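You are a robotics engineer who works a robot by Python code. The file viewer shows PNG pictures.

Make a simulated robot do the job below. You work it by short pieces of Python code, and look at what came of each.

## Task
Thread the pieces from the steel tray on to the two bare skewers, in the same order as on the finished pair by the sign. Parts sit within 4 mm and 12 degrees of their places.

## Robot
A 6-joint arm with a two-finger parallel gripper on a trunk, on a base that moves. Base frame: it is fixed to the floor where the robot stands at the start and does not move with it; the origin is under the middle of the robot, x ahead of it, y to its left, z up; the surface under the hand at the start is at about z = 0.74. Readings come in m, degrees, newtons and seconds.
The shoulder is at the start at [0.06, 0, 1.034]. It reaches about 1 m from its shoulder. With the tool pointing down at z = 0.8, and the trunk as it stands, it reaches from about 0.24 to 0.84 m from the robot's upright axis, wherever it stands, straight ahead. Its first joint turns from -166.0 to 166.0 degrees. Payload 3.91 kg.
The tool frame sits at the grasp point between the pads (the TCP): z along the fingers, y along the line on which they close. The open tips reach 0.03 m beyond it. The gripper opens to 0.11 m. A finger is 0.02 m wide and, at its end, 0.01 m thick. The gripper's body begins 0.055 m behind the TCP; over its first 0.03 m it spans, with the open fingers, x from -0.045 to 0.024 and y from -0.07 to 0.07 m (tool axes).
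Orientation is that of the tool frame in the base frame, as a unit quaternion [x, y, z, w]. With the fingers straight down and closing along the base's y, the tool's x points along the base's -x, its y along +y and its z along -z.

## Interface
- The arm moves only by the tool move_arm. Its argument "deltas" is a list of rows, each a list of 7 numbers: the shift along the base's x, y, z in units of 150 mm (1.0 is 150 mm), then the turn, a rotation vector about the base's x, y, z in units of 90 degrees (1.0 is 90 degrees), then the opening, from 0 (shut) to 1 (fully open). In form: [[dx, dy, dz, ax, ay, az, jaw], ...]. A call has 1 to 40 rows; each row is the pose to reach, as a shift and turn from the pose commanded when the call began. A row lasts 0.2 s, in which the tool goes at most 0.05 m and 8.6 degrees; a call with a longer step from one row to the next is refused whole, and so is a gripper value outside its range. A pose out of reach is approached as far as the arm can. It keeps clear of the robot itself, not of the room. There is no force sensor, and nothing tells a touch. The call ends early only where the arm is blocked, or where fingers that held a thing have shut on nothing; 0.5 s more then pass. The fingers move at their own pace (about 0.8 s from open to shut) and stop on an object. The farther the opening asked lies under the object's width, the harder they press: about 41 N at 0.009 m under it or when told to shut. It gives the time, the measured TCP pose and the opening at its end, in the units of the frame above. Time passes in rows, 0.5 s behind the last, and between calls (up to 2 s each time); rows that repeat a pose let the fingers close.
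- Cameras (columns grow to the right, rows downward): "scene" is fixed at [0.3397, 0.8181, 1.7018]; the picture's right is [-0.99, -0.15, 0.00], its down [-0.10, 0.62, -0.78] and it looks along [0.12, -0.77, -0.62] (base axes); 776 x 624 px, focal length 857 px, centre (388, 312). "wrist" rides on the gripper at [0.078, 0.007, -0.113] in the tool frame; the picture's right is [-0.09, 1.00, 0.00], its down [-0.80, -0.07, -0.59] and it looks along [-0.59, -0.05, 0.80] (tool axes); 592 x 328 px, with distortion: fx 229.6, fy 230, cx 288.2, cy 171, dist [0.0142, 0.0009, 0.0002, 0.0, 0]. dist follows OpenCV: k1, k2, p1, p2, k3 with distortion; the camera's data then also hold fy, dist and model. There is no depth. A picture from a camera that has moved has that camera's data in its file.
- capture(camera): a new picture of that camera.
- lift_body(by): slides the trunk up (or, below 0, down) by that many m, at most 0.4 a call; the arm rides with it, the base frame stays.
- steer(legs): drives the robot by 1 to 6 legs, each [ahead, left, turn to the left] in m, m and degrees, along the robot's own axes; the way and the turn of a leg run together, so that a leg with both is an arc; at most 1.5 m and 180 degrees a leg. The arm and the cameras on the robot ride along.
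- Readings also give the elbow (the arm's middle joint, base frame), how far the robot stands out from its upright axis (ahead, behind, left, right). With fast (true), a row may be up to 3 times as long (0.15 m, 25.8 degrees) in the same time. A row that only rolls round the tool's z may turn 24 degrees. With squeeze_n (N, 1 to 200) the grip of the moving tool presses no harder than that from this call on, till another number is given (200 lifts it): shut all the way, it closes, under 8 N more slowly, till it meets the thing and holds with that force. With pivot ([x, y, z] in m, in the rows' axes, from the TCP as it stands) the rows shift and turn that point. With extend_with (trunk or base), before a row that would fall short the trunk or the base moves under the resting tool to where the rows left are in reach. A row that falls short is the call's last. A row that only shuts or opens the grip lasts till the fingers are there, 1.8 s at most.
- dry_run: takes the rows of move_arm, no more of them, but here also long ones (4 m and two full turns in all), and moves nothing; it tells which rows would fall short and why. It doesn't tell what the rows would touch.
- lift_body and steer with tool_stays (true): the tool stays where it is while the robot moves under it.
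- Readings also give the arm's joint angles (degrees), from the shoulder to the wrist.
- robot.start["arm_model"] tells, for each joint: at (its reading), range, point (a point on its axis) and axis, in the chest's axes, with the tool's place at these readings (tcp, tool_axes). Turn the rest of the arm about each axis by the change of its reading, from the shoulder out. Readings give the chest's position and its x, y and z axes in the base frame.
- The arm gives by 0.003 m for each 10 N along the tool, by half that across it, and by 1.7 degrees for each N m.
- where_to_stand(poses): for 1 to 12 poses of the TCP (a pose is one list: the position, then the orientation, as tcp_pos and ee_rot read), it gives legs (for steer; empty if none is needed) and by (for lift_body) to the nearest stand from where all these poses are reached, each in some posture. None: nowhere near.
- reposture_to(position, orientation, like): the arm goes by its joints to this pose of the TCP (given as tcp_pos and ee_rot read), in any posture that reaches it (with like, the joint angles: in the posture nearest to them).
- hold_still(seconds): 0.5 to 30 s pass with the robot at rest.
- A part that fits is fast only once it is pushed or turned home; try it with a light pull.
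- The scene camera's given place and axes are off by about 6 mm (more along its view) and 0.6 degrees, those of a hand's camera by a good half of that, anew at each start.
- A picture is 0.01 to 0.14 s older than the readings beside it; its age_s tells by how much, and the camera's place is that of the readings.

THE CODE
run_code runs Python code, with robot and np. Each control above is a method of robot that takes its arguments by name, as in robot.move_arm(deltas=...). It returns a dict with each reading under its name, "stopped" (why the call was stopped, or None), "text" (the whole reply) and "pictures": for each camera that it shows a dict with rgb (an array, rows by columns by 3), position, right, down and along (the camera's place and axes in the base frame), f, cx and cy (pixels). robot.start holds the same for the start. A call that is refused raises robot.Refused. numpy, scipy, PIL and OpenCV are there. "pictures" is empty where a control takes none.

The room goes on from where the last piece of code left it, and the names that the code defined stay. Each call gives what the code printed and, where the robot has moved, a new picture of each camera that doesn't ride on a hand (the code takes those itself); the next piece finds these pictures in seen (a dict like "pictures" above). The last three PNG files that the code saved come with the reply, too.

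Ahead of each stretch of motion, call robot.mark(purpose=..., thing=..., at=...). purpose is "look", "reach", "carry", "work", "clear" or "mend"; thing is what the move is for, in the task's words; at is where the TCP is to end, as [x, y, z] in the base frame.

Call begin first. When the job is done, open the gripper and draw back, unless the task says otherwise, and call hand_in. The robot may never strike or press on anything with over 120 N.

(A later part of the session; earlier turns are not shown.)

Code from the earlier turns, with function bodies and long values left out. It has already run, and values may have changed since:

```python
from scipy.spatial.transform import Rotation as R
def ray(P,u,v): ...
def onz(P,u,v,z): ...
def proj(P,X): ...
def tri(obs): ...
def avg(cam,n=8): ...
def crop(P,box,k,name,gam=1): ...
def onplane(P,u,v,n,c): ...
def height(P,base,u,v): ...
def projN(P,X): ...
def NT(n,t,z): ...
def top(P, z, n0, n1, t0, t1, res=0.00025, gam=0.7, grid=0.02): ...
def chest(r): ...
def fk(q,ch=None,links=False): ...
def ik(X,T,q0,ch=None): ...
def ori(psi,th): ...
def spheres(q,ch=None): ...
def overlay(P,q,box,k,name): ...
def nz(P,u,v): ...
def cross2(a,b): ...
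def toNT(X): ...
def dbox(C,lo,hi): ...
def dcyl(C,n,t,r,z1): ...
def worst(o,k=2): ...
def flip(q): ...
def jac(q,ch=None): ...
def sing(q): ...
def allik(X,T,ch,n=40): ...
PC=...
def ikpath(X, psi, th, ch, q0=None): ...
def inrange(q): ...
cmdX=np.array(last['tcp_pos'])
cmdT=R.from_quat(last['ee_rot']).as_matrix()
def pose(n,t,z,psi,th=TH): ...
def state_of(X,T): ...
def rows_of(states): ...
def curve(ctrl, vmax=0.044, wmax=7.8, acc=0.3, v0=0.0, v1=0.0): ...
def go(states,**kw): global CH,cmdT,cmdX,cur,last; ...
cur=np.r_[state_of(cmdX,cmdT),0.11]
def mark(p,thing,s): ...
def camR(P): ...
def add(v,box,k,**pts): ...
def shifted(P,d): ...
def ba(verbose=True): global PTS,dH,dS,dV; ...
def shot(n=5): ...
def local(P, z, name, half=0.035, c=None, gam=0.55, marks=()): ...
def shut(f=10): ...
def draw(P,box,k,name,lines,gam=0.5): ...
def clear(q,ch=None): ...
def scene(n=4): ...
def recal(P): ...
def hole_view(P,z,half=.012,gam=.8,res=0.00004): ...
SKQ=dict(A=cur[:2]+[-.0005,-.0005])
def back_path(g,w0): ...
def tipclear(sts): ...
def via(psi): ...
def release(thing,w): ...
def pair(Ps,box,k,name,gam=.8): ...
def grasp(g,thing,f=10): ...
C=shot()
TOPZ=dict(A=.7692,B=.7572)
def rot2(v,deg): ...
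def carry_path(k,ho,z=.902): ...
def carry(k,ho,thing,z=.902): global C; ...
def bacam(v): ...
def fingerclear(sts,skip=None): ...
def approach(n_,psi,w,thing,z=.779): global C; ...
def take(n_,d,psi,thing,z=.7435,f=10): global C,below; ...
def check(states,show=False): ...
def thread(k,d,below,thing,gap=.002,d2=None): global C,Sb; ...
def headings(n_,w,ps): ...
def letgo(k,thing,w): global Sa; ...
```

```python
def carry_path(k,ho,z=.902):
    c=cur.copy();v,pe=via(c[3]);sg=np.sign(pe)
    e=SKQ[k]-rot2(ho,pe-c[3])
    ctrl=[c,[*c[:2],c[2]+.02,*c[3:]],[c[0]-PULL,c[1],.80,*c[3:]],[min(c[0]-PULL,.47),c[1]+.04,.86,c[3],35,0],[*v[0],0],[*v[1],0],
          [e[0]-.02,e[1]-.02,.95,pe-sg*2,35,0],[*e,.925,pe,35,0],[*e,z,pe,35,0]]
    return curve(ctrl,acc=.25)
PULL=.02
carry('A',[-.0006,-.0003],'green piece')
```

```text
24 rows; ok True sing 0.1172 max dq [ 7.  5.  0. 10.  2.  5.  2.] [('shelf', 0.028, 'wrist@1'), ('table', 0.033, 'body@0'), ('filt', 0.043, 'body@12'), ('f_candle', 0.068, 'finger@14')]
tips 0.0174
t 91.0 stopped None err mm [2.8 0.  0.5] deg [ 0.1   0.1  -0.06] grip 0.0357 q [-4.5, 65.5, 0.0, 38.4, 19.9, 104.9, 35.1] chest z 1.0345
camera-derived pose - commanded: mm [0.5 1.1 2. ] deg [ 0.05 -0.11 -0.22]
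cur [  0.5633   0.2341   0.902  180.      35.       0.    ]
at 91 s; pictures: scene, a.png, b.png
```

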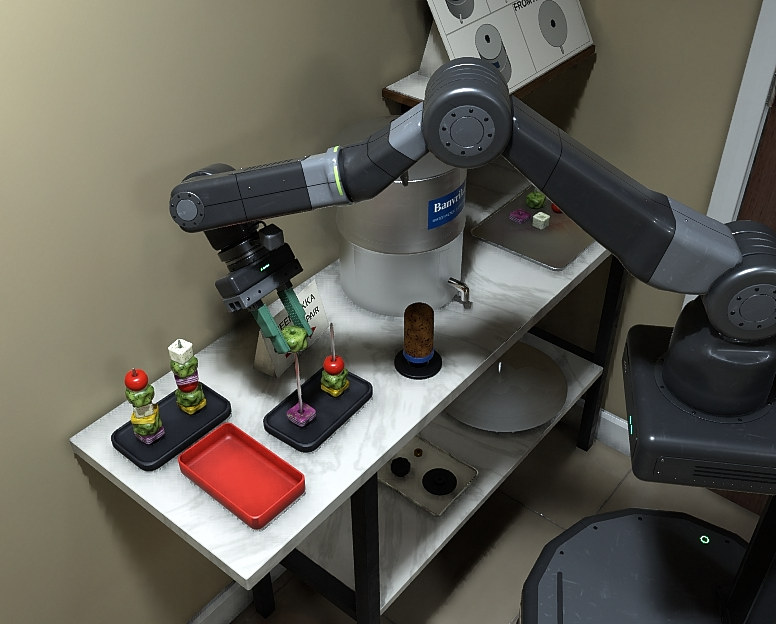

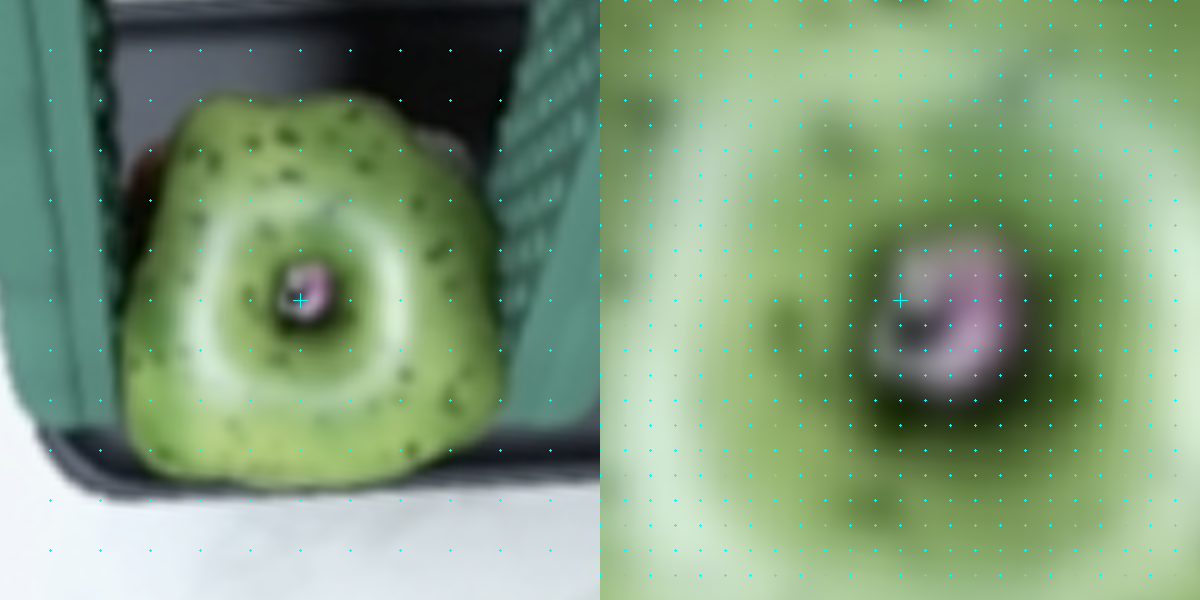

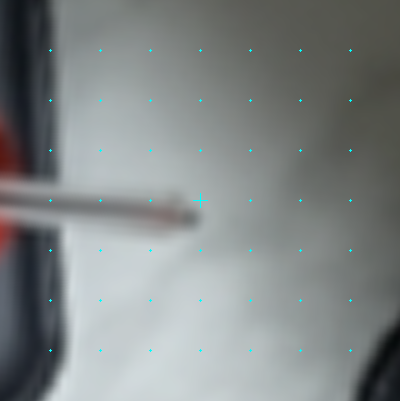

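```python
r=thread('A',[-.0013,0],below,'green piece',gap=.001,d2=[-.0005,-.0001])
```

```text
12 rows; ok True sing 0.115 max dq [0. 2. 0. 1. 0. 1. 1.] [('A', 0.023, 'body@9'), ('B', 0.027, 'body@9'), ('sign', 0.036, 'body@11'), ('model', 0.052, 'body@11')]
t 93.7 stopped None err mm [ 1.  -1.   0.4] deg [ 0.13  0.14 -0.33] grip 0.0357 q [-4.5, 75.5, 0.0, 39.2, 19.4, 94.7, 31.5] chest z 1.0345
camera-derived pose - commanded: mm [-0.6 -0.2  3.3] deg [ 0.05 -0.02 -0.33]
cur [  0.5628   0.234    0.7743 180.      35.       0.    ]
at 94 s; pictures: scene, a.png, b.png
```

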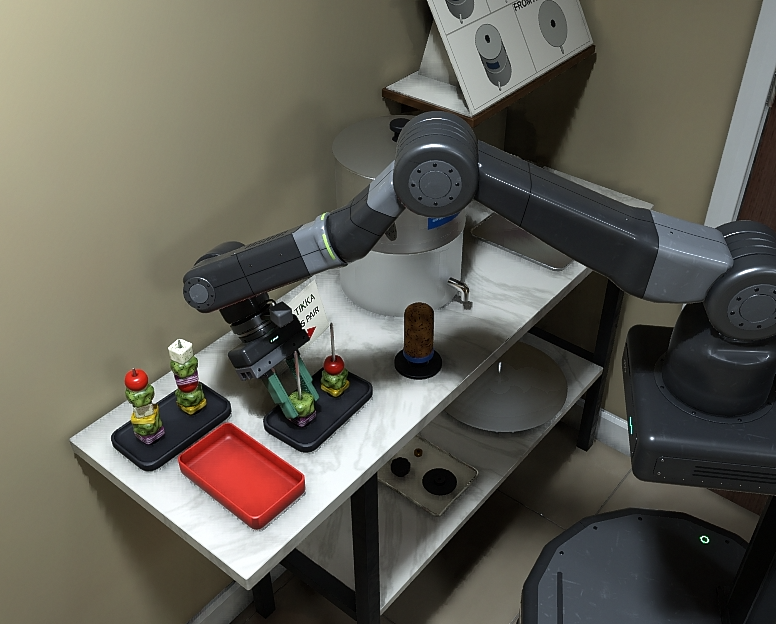

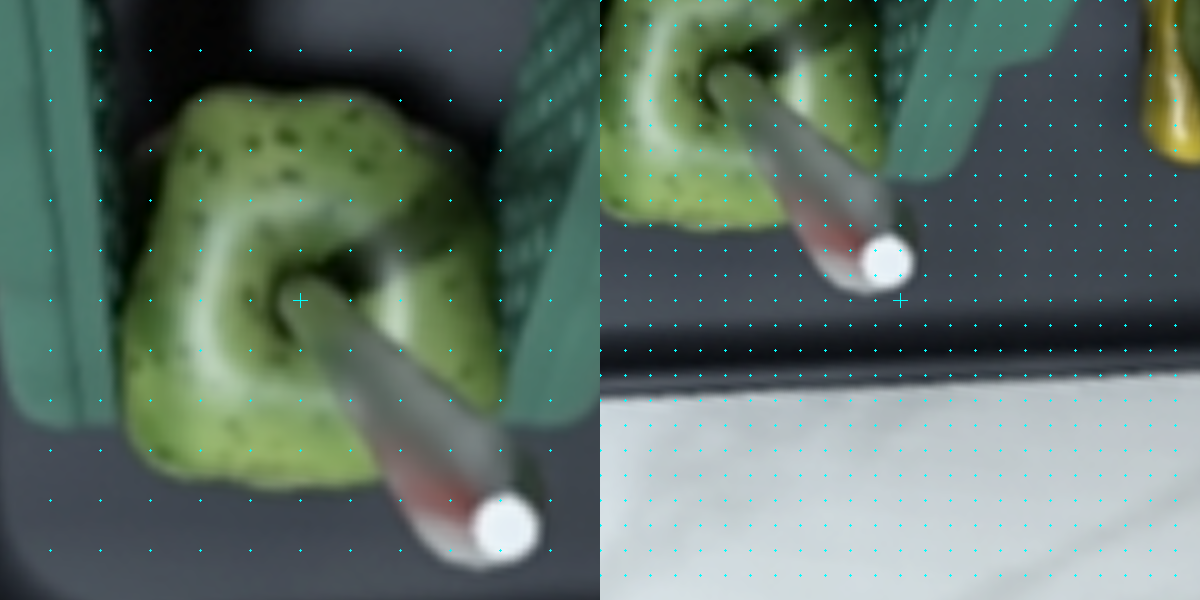

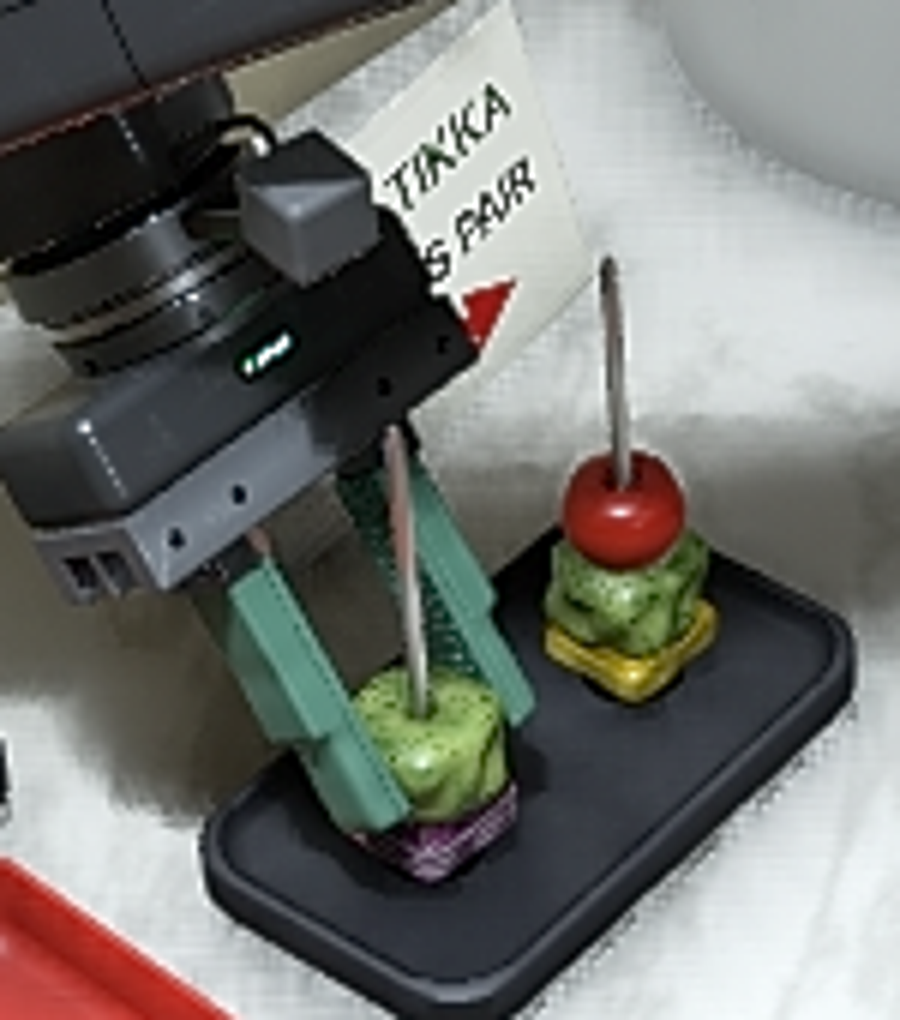

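```python
letgo('A','green piece',.047);TOPZ['A']=.7948
approach('yel2',4,.047,'yellow pepper piece',z=.770)
```

```text
t 94.5 stopped None err mm [ 0.8 -1.3  0.3] deg [ 0.13  0.14 -0.33] grip 0.0471 q [-4.5, 75.5, 0.0, 39.2, 19.4, 94.8, 31.5] chest z 1.0345
33 rows; ok True sing 0.0955 max dq [6. 6. 0. 9. 2. 5. 4.] [('A', 0.023, 'body@0'), ('B', 0.027, 'body@0'), ('sign', 0.04, 'body@0'), ('model', 0.052, 'body@0')]
tips 0.0213 way [('yel2', 17.8), ('rim', 33.7), ('red2', 34.3), ('g4', 34.9)] grip [('yel2', 6.5), ('red2', 26.8), ('g4', 31.6), ('rim', 39.4)]
t 102.1 stopped None err mm [0.5 1.1 1.4] deg [ 0.25 -0.05 -0.1 ] grip 0.0471 q [81.3, 59.8, 0.0, 74.2, 52.5, 36.5, 84.1] chest z 1.034
camera-derived pose - commanded: mm [0.2 1.7 1.5] deg [0.29 0.04 0.01]
cur [ 0.5177 -0.5518  0.77    4.     35.      0.047 ]
at 102 s; pictures: scene, c.png, a.png, b.png
```

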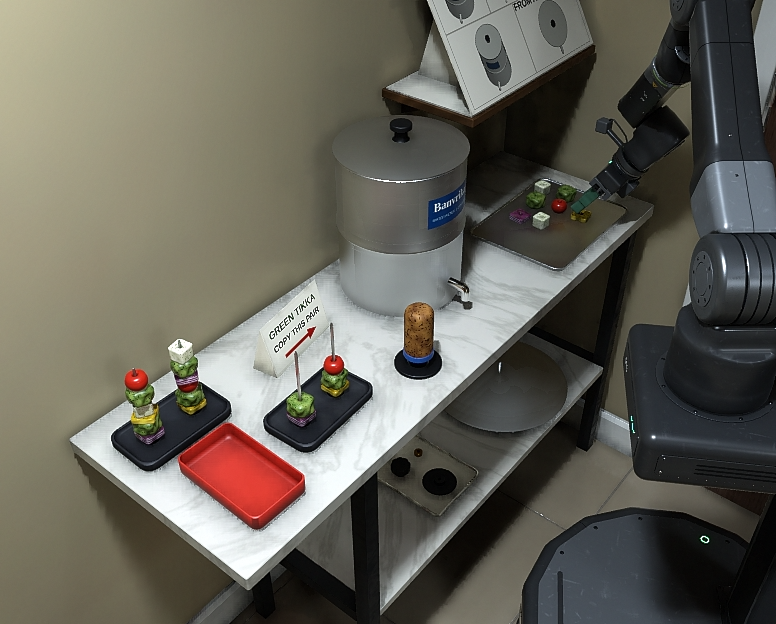

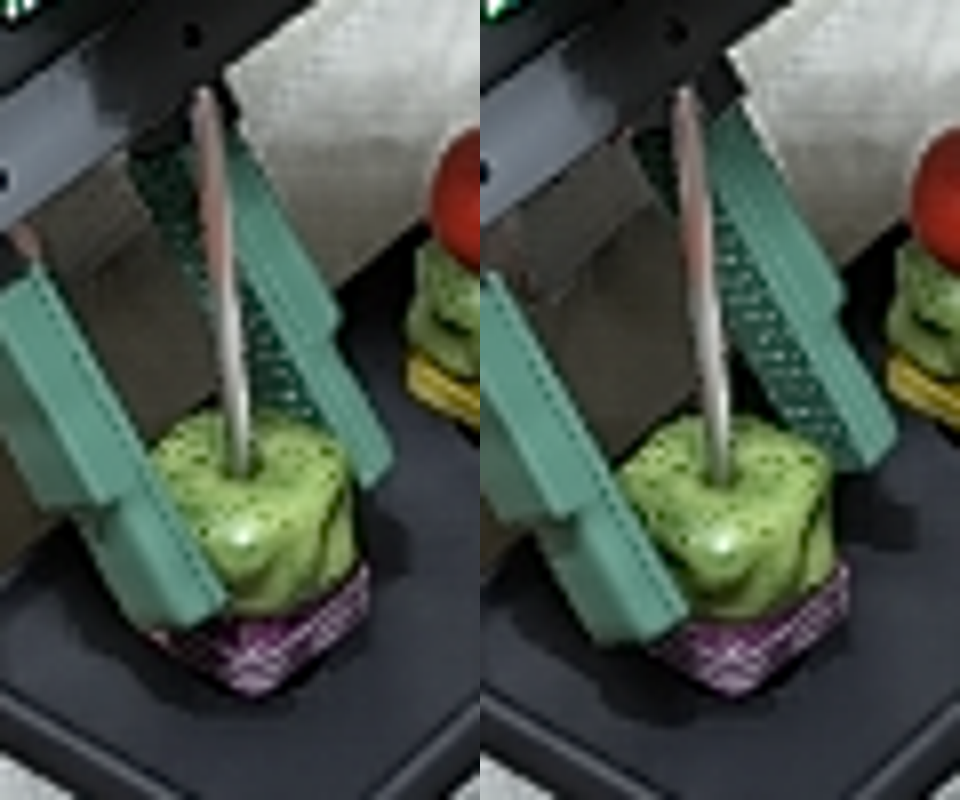

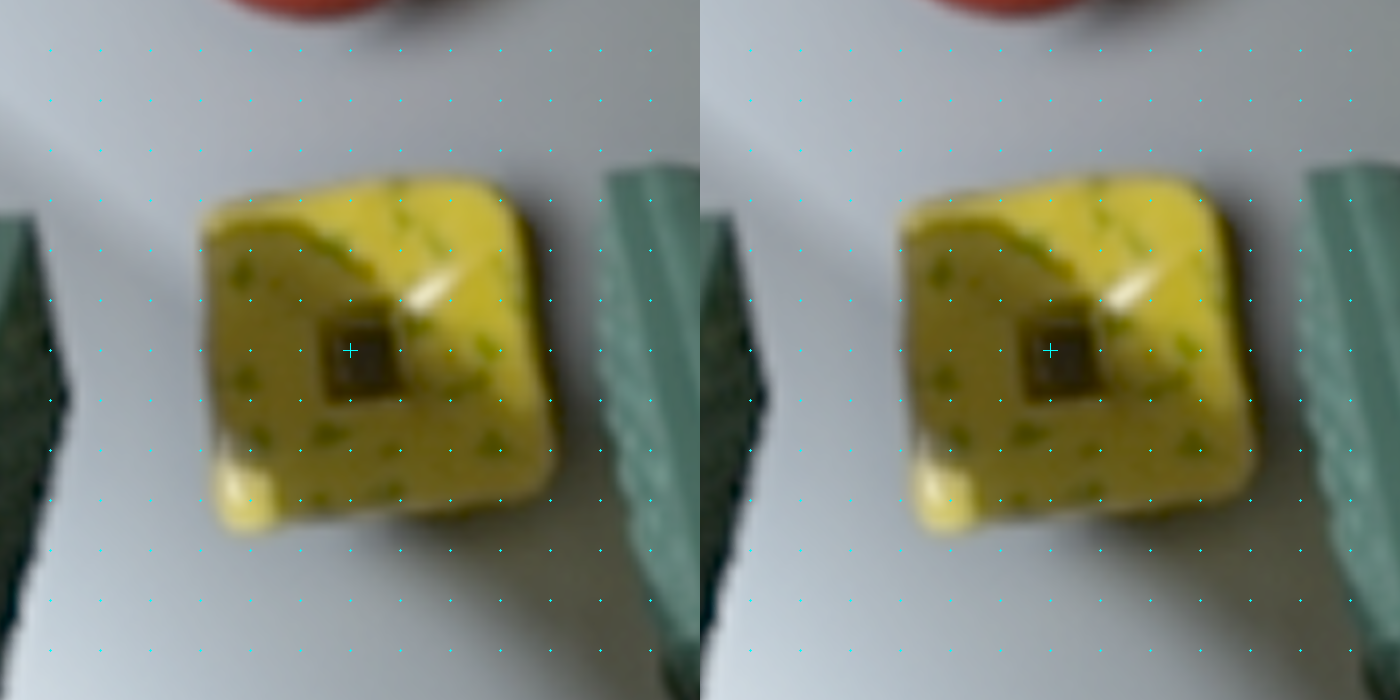

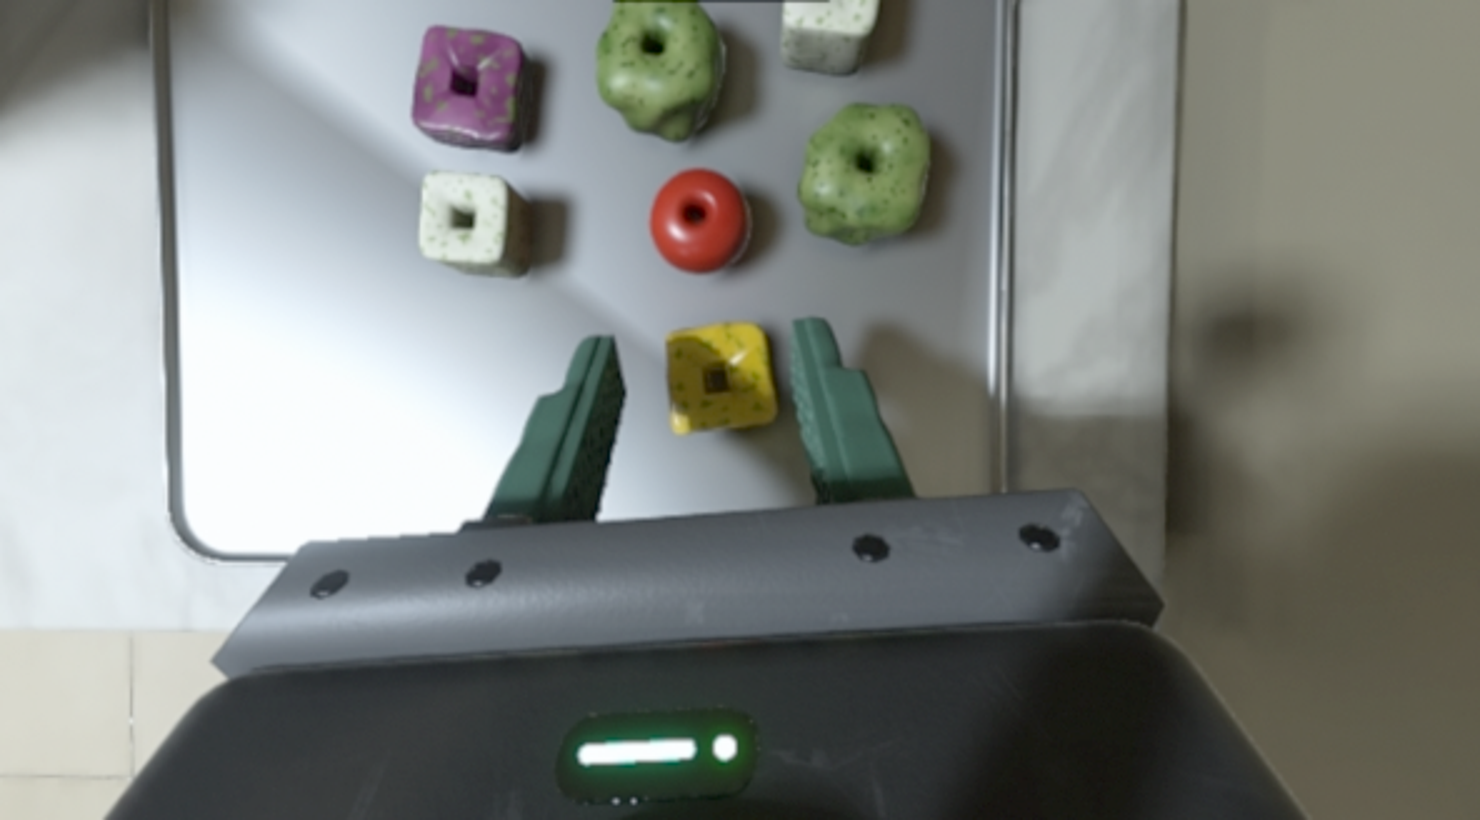

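```python
W6=C
take('yel2',[.0003,-.0014],5,'yellow pepper piece',z=.7435)
```

```text
5 rows; ok True sing 0.0936 max dq [0. 1. 0. 1. 1. 0. 1.] [('table', 0.026, 'body@3'), ('wall', 0.077, 'body@3'), ('shelf', 0.112, 'cam@0'), ('filt', 0.272, 'body@0')]
t 104.7 stopped None err mm [-0.7  0.5  0.6] deg [ 0.04 -0.15  0.06] grip 0.0336 q [81.8, 63.1, 0.0, 72.8, 54.6, 36.1, 80.2] chest z 1.034
camera-derived pose - commanded: mm [-0.7  1.1  2.2] deg [ 0.14 -0.09  0.09]
below 0.0029
at 105 s; pictures: scene, a.png
```

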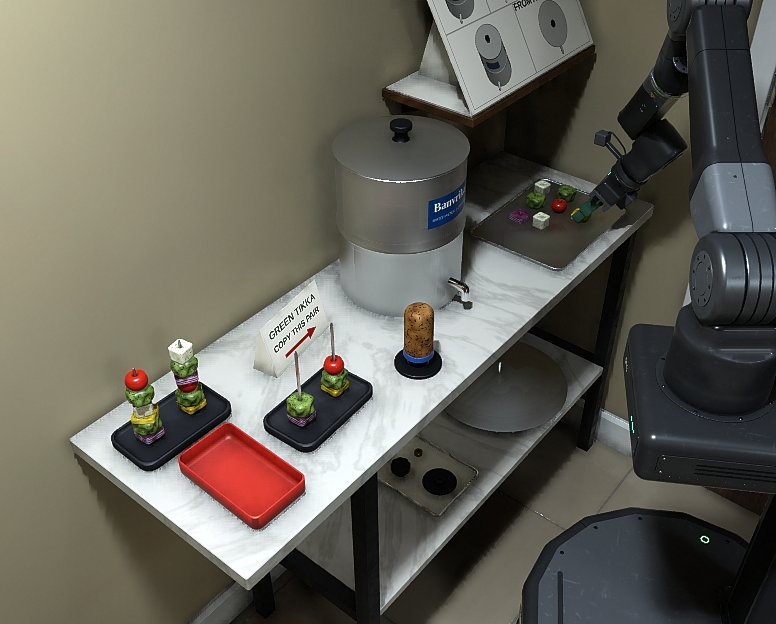

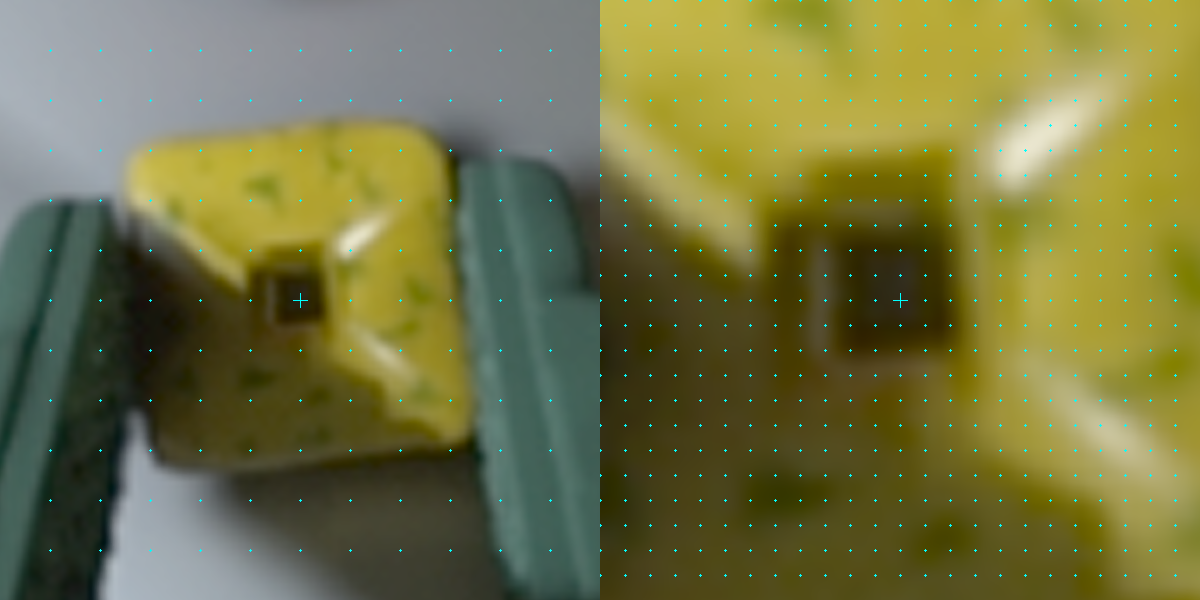

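```python
PULL=0.0;SKQ['A']=np.array([.5640,.2338]);TOPZ['A']=.7955
carry('A',[.001,.0005],'yellow pepper piece')
```

```text
31 rows; ok True sing 0.0944 max dq [6. 5. 0. 8. 2. 5. 4.] [('table', 0.033, 'body@0'), ('filt', 0.056, 'body@18'), ('f_candle', 0.065, 'finger@19'), ('wall', 0.077, 'body@0')]
tips 0.0176
t 112.0 stopped None err mm [-0.1 -0.6  2.2] deg [ 0.06 -0.18 -0.01] grip 0.0336 q [-4.5, 65.3, 0.0, 38.4, 19.8, 105.1, 35.0] chest z 1.0333
camera-derived pose - commanded: mm [-1.6 -0.6  3.1] deg [ 0.02 -0.17 -0.01]
cur [  0.565    0.2342   0.902  180.      35.       0.    ]
at 112 s; pictures: scene, a.png, b.png
```

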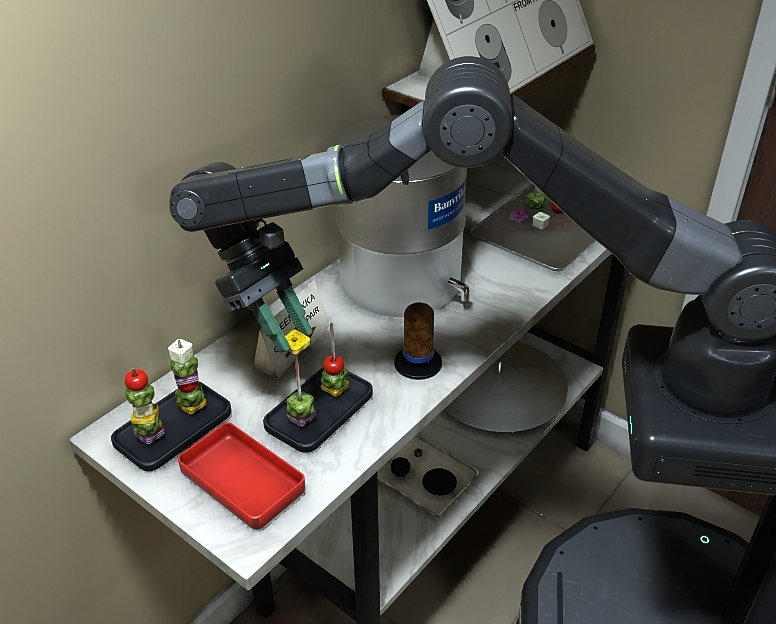

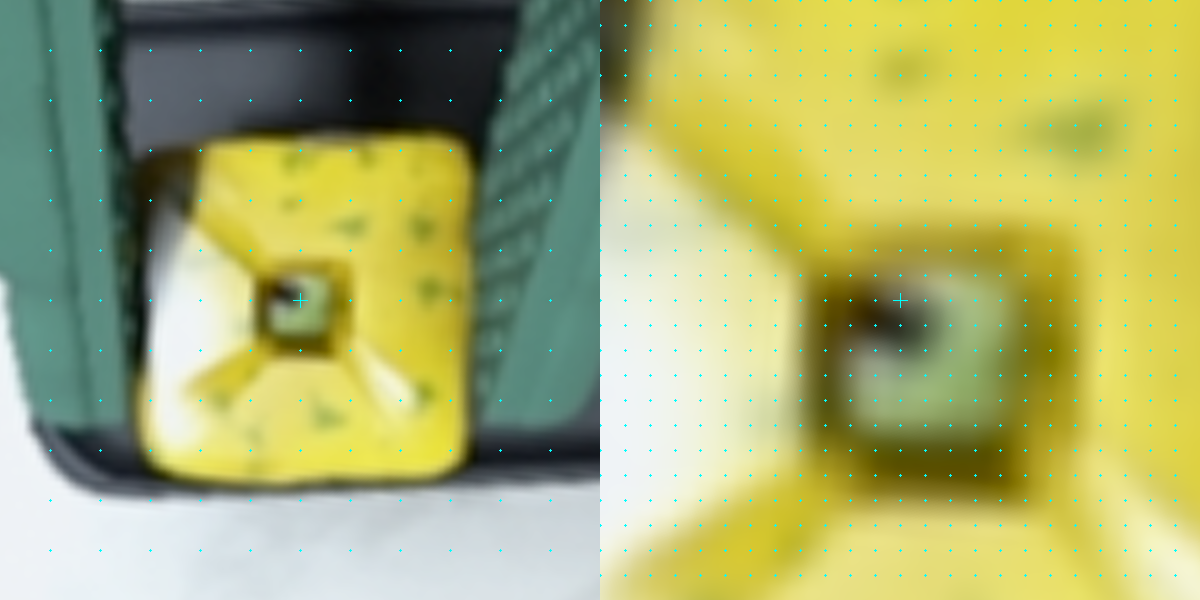

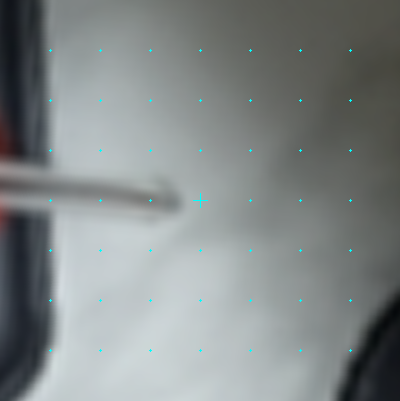

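```python
r=thread('A',[0,.0001],below,'yellow pepper piece',gap=.001,d2=[-.0001,-.0002])
```

```text
11 rows; ok True sing 0.1158 max dq [0. 2. 0. 0. 0. 1. 1.] [('A', 0.026, 'body@10'), ('B', 0.029, 'body@10'), ('sign', 0.046, 'body@10'), ('model', 0.05, 'body@10')]
t 114.5 stopped None err mm [-0.3  0.5  0.7] deg [ 0.16 -0.    0.04] grip 0.0336 q [-4.6, 73.6, 0.0, 39.0, 19.3, 96.7, 32.0] chest z 1.0333
camera-derived pose - commanded: mm [-0.1  1.1  1.5] deg [ 0.06 -0.11  0.02]
cur [  0.5649   0.234    0.7994 180.      35.       0.    ]
at 115 s; pictures: scene, a.png, b.png
```

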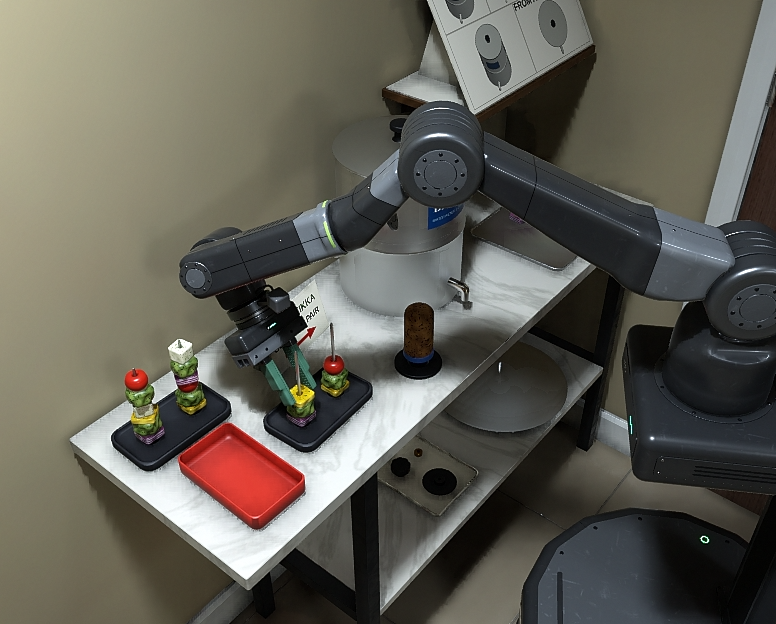

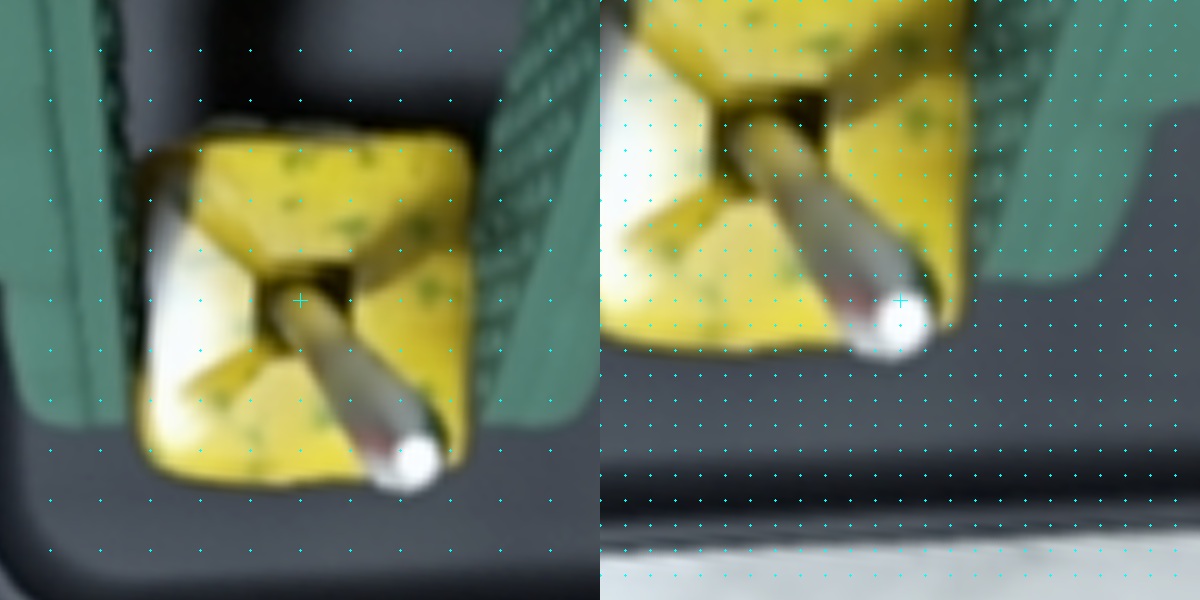

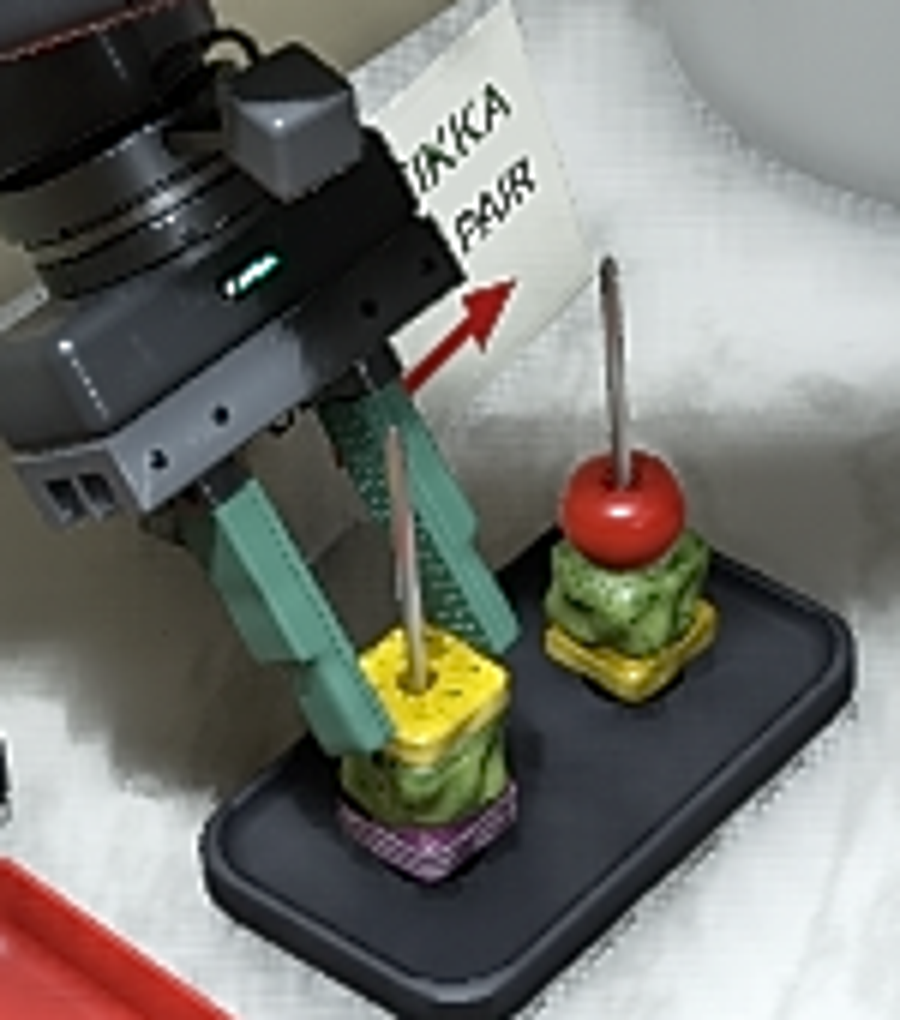

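```python
letgo('A','yellow pepper piece',.047);TOPZ['A']=.806
approach('whi1',-1,.040,'white cube',z=.776)
```

```text
t 115.3 stopped None err mm [-0.3  0.5  1. ] deg [ 0.16 -0.    0.04] grip 0.0466 q [-4.6, 73.6, 0.0, 39.0, 19.3, 96.8, 32.0] chest z 1.0333
32 rows; ok True sing 0.0676 max dq [5. 6. 0. 9. 2. 6. 4.] [('A', 0.027, 'body@0'), ('B', 0.03, 'body@0'), ('model', 0.05, 'body@0'), ('sign', 0.053, 'body@0')]
tips 0.0211 way [('whi1', 11.9), ('red2', 30.8), ('g3', 31.0), ('pur1', 37.4)] grip [('whi1', 6.8), ('pur1', 19.2), ('red2', 22.7), ('g3', 25.2)]
Traceback (most recent call last):
  File "code51", line 3, in <module>
    approach('whi1',-1,.040,'white cube',z=.776)
    ~~~~~~~~^^^^^^^^^^^^^^^^^^^^^^^^^^^^^^^^^^^^
  File "code34", line 6, in approach
    d=robot.dry_run(deltas=rows_of(sts))['text'];assert 'every row' in d,d
                                                        ^^^^^^^^^^^^^^^^
AssertionError: would fall short: row 29, 30, 31, 32 (row 29: joint 4 at its end (1 is at the shoulder); short by 0.005 m and 46.0 degrees; another posture of the arm reaches the last pose; with extend_with the robot looks for a place from which the rows are in reach)
at 115 s; pictures: scene, c.png
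```

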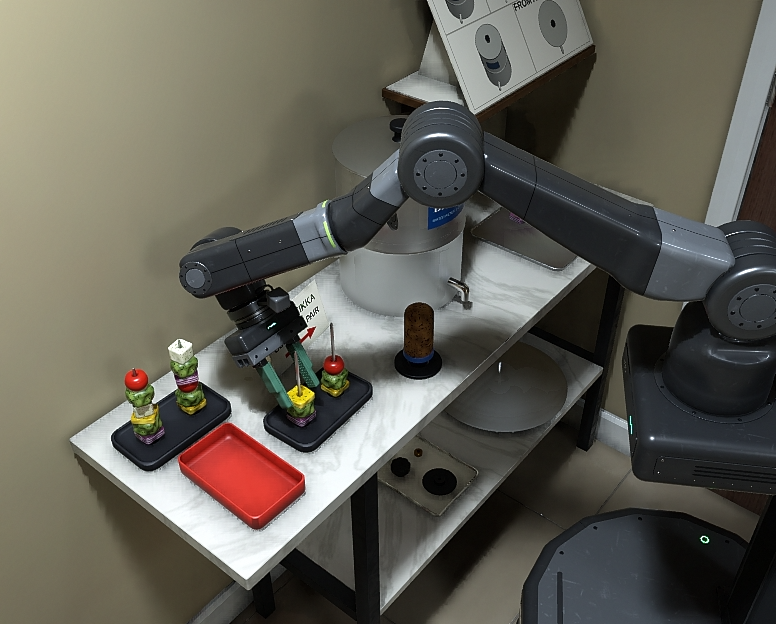

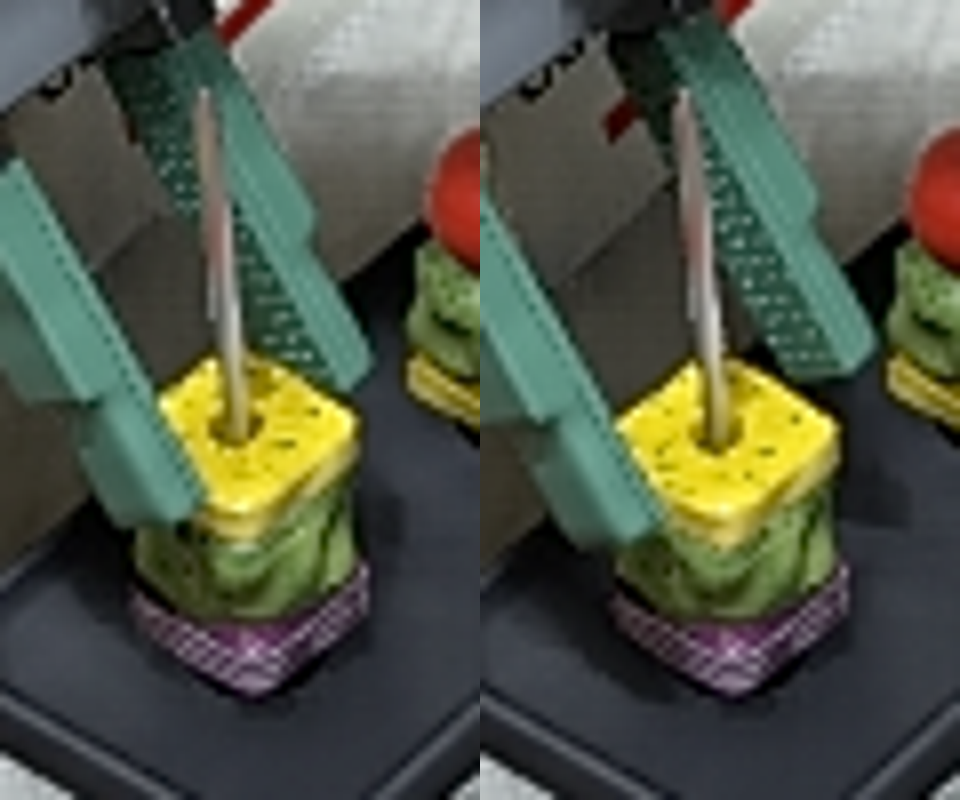

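```python
def rows_of(states):
    rows=[];prev=np.zeros(3)
    for s in states:
        X,T=pose(*s[:5]);rv=R.from_matrix(T@cmdT.T).as_rotvec();a=np.linalg.norm(rv)
        if a>1:
            alt=rv*(a-2*np.pi)/a
            if np.linalg.norm(alt-prev)<np.linalg.norm(rv-prev):rv=alt
        prev=rv
        rows.append([*((X-cmdX)/0.15),*(rv/(np.pi/2)),float(np.clip(s[5]/0.11,0,1))])
    return [[float(v) for v in r_] for r_ in rows]
for n_,psi in (('whi1',-1),('pur1',-7),('whi2',-9),('g3',-15)):
    sts=back_path([*PC[n_][:2],.776,psi,35,.04],.047);print(np.array(rows_of(sts))[-6:,5],robot.dry_run(deltas=rows_of(sts))['text'])
```

```text
[-1.9248 -1.9762 -2.0024 -2.0101 -2.0111 -2.0111] every row is in reach
[-2.0284 -2.0598 -2.0738 -2.0773 -2.0778 -2.0778] every row is in reach
[-2.0614 -2.0854 -2.0967 -2.0997 -2.1    -2.1   ] every row is in reach
[-2.1172 -2.1478 -2.1624 -2.1662 -2.1667 -2.1667] every row is in reach
at 115 s; pictures: scene
```

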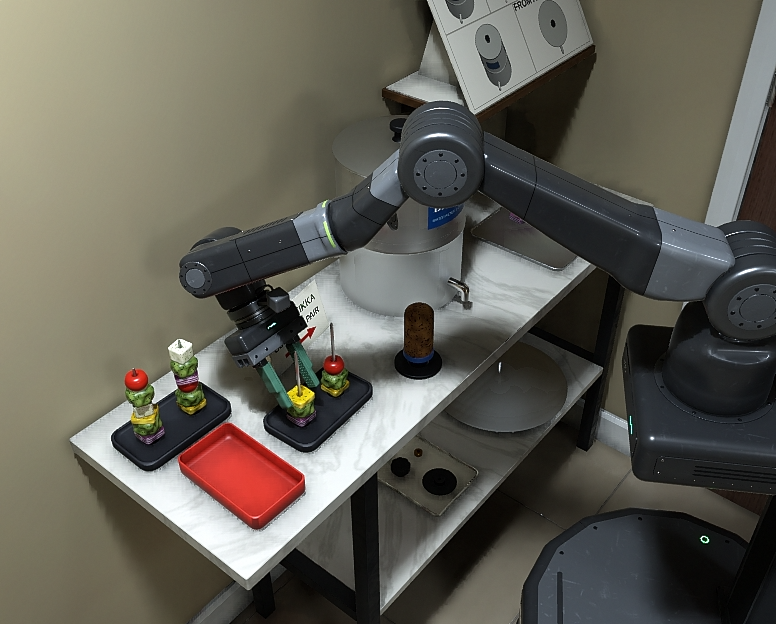

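```python
approach('whi1',-1,.040,'white cube',z=.776)
```

```text
32 rows; ok True sing 0.0676 max dq [5. 6. 0. 9. 2. 6. 4.] [('A', 0.027, 'body@0'), ('B', 0.03, 'body@0'), ('model', 0.05, 'body@0'), ('sign', 0.053, 'body@0')]
tips 0.0211 way [('whi1', 11.9), ('red2', 30.8), ('g3', 31.0), ('pur1', 37.4)] grip [('whi1', 6.8), ('pur1', 19.2), ('red2', 22.7), ('g3', 25.2)]
t 122.9 stopped None err mm [ 2.5 -0.5  1.1] deg [0.33 0.06 0.2 ] grip 0.0405 q [71.1, 56.8, 0.0, 80.4, 57.4, 26.1, 91.1] chest z 1.0342
camera-derived pose - commanded: mm [ 3.  -0.8  1.7] deg [0.4  0.15 0.15]
cur [ 0.5663 -0.474   0.776  -1.     35.      0.04  ]
at 123 s; pictures: scene, a.png, b.png
```

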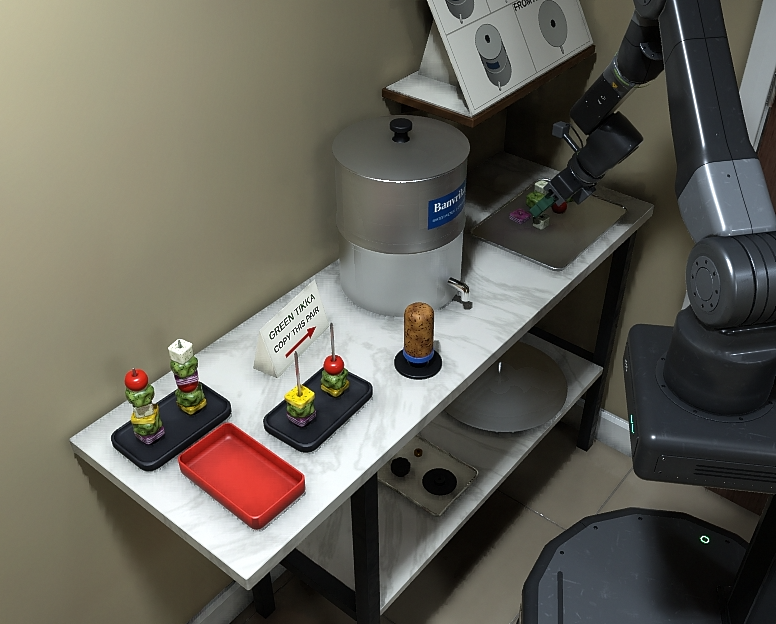

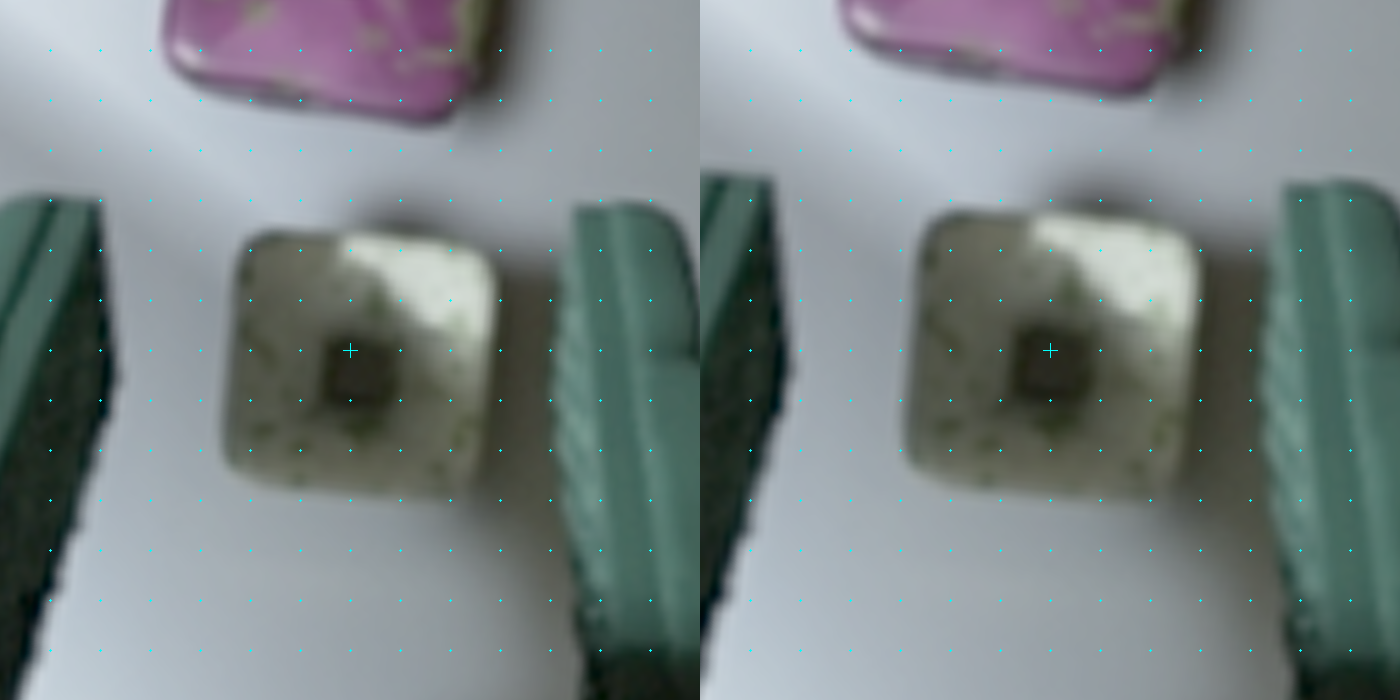

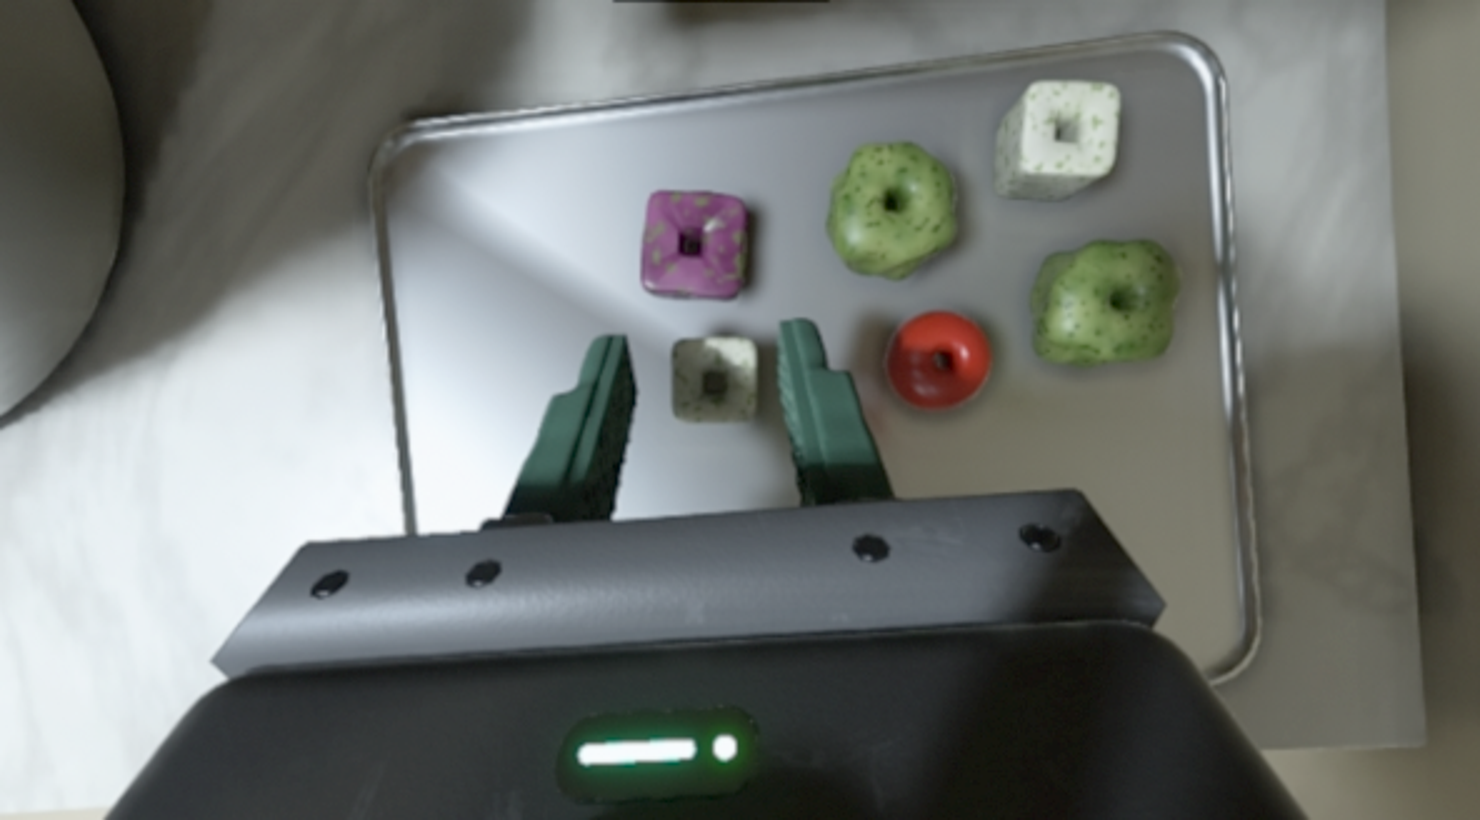

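```python
W7=C
take('whi1',[.0006,-.0018],-3,'white cube',z=.744)
```

```text
5 rows; ok True sing 0.0599 max dq [0. 1. 0. 0. 2. 1. 2.] [('table', 0.026, 'body@3'), ('shelf', 0.072, 'cam@0'), ('wall', 0.164, 'body@3'), ('filt', 0.173, 'body@3')]
t 125.7 stopped None err mm [1.6 1.8 0.6] deg [ 0.31 -0.02 -0.05] grip 0.0268 q [71.3, 60.4, 0.0, 79.7, 63.2, 23.5, 86.4] chest z 1.0343
camera-derived pose - commanded: mm [0.6 1.9 2.4] deg [ 0.38  0.14 -0.08]
below 0.0035
at 126 s; pictures: scene, a.png
```

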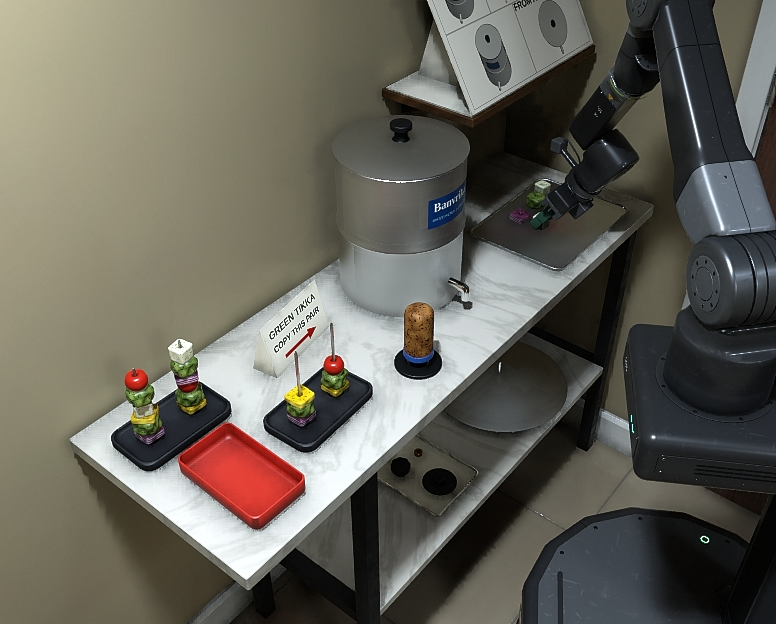

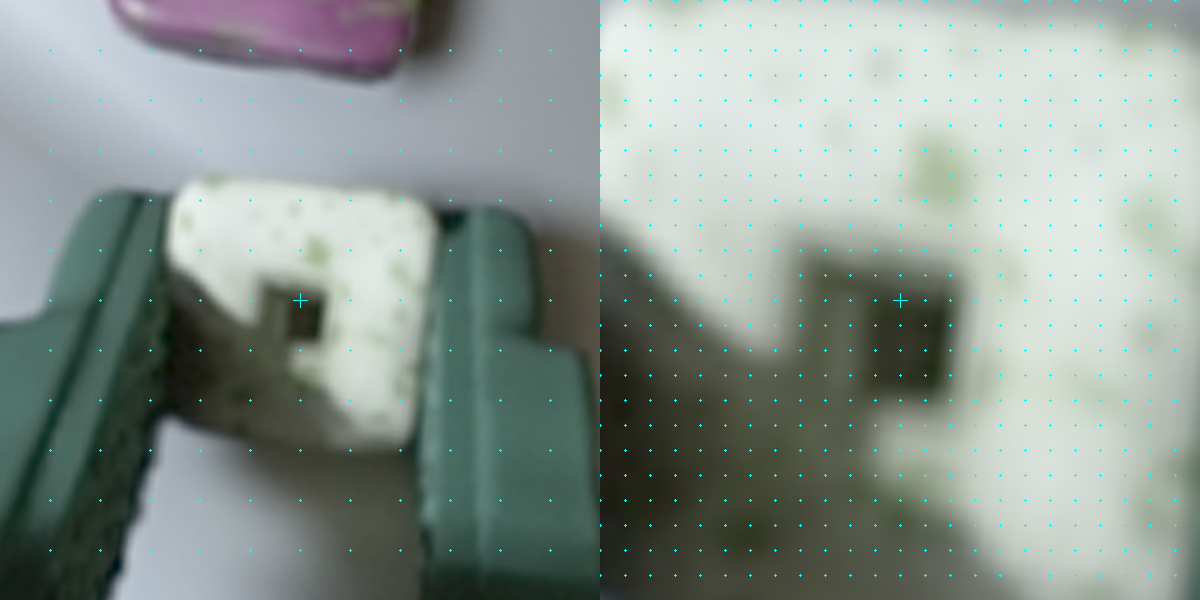

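```python
PULL=.012
carry('A',[-.0009,.0005],'white cube')
```

```text
31 rows; ok True sing 0.0606 max dq [5. 5. 0. 8. 2. 5. 4.] [('table', 0.033, 'body@0'), ('filt', 0.058, 'body@18'), ('f_candle', 0.065, 'finger@19'), ('shelf', 0.071, 'cam@2')]
tips 0.0172
t 132.9 stopped None err mm [ 1.9 -0.7 -0.2] deg [-0.12 -0.07 -0.11] grip 0.0267 q [-4.6, 65.3, 0.0, 38.7, 19.7, 104.8, 35.1] chest z 1.0339
camera-derived pose - commanded: mm [ 1.4 -0.3  1.2] deg [-0.2  -0.24 -0.12]
cur [  0.5631   0.2343   0.902  180.      35.       0.    ]
at 133 s; pictures: scene, a.png, b.png
```

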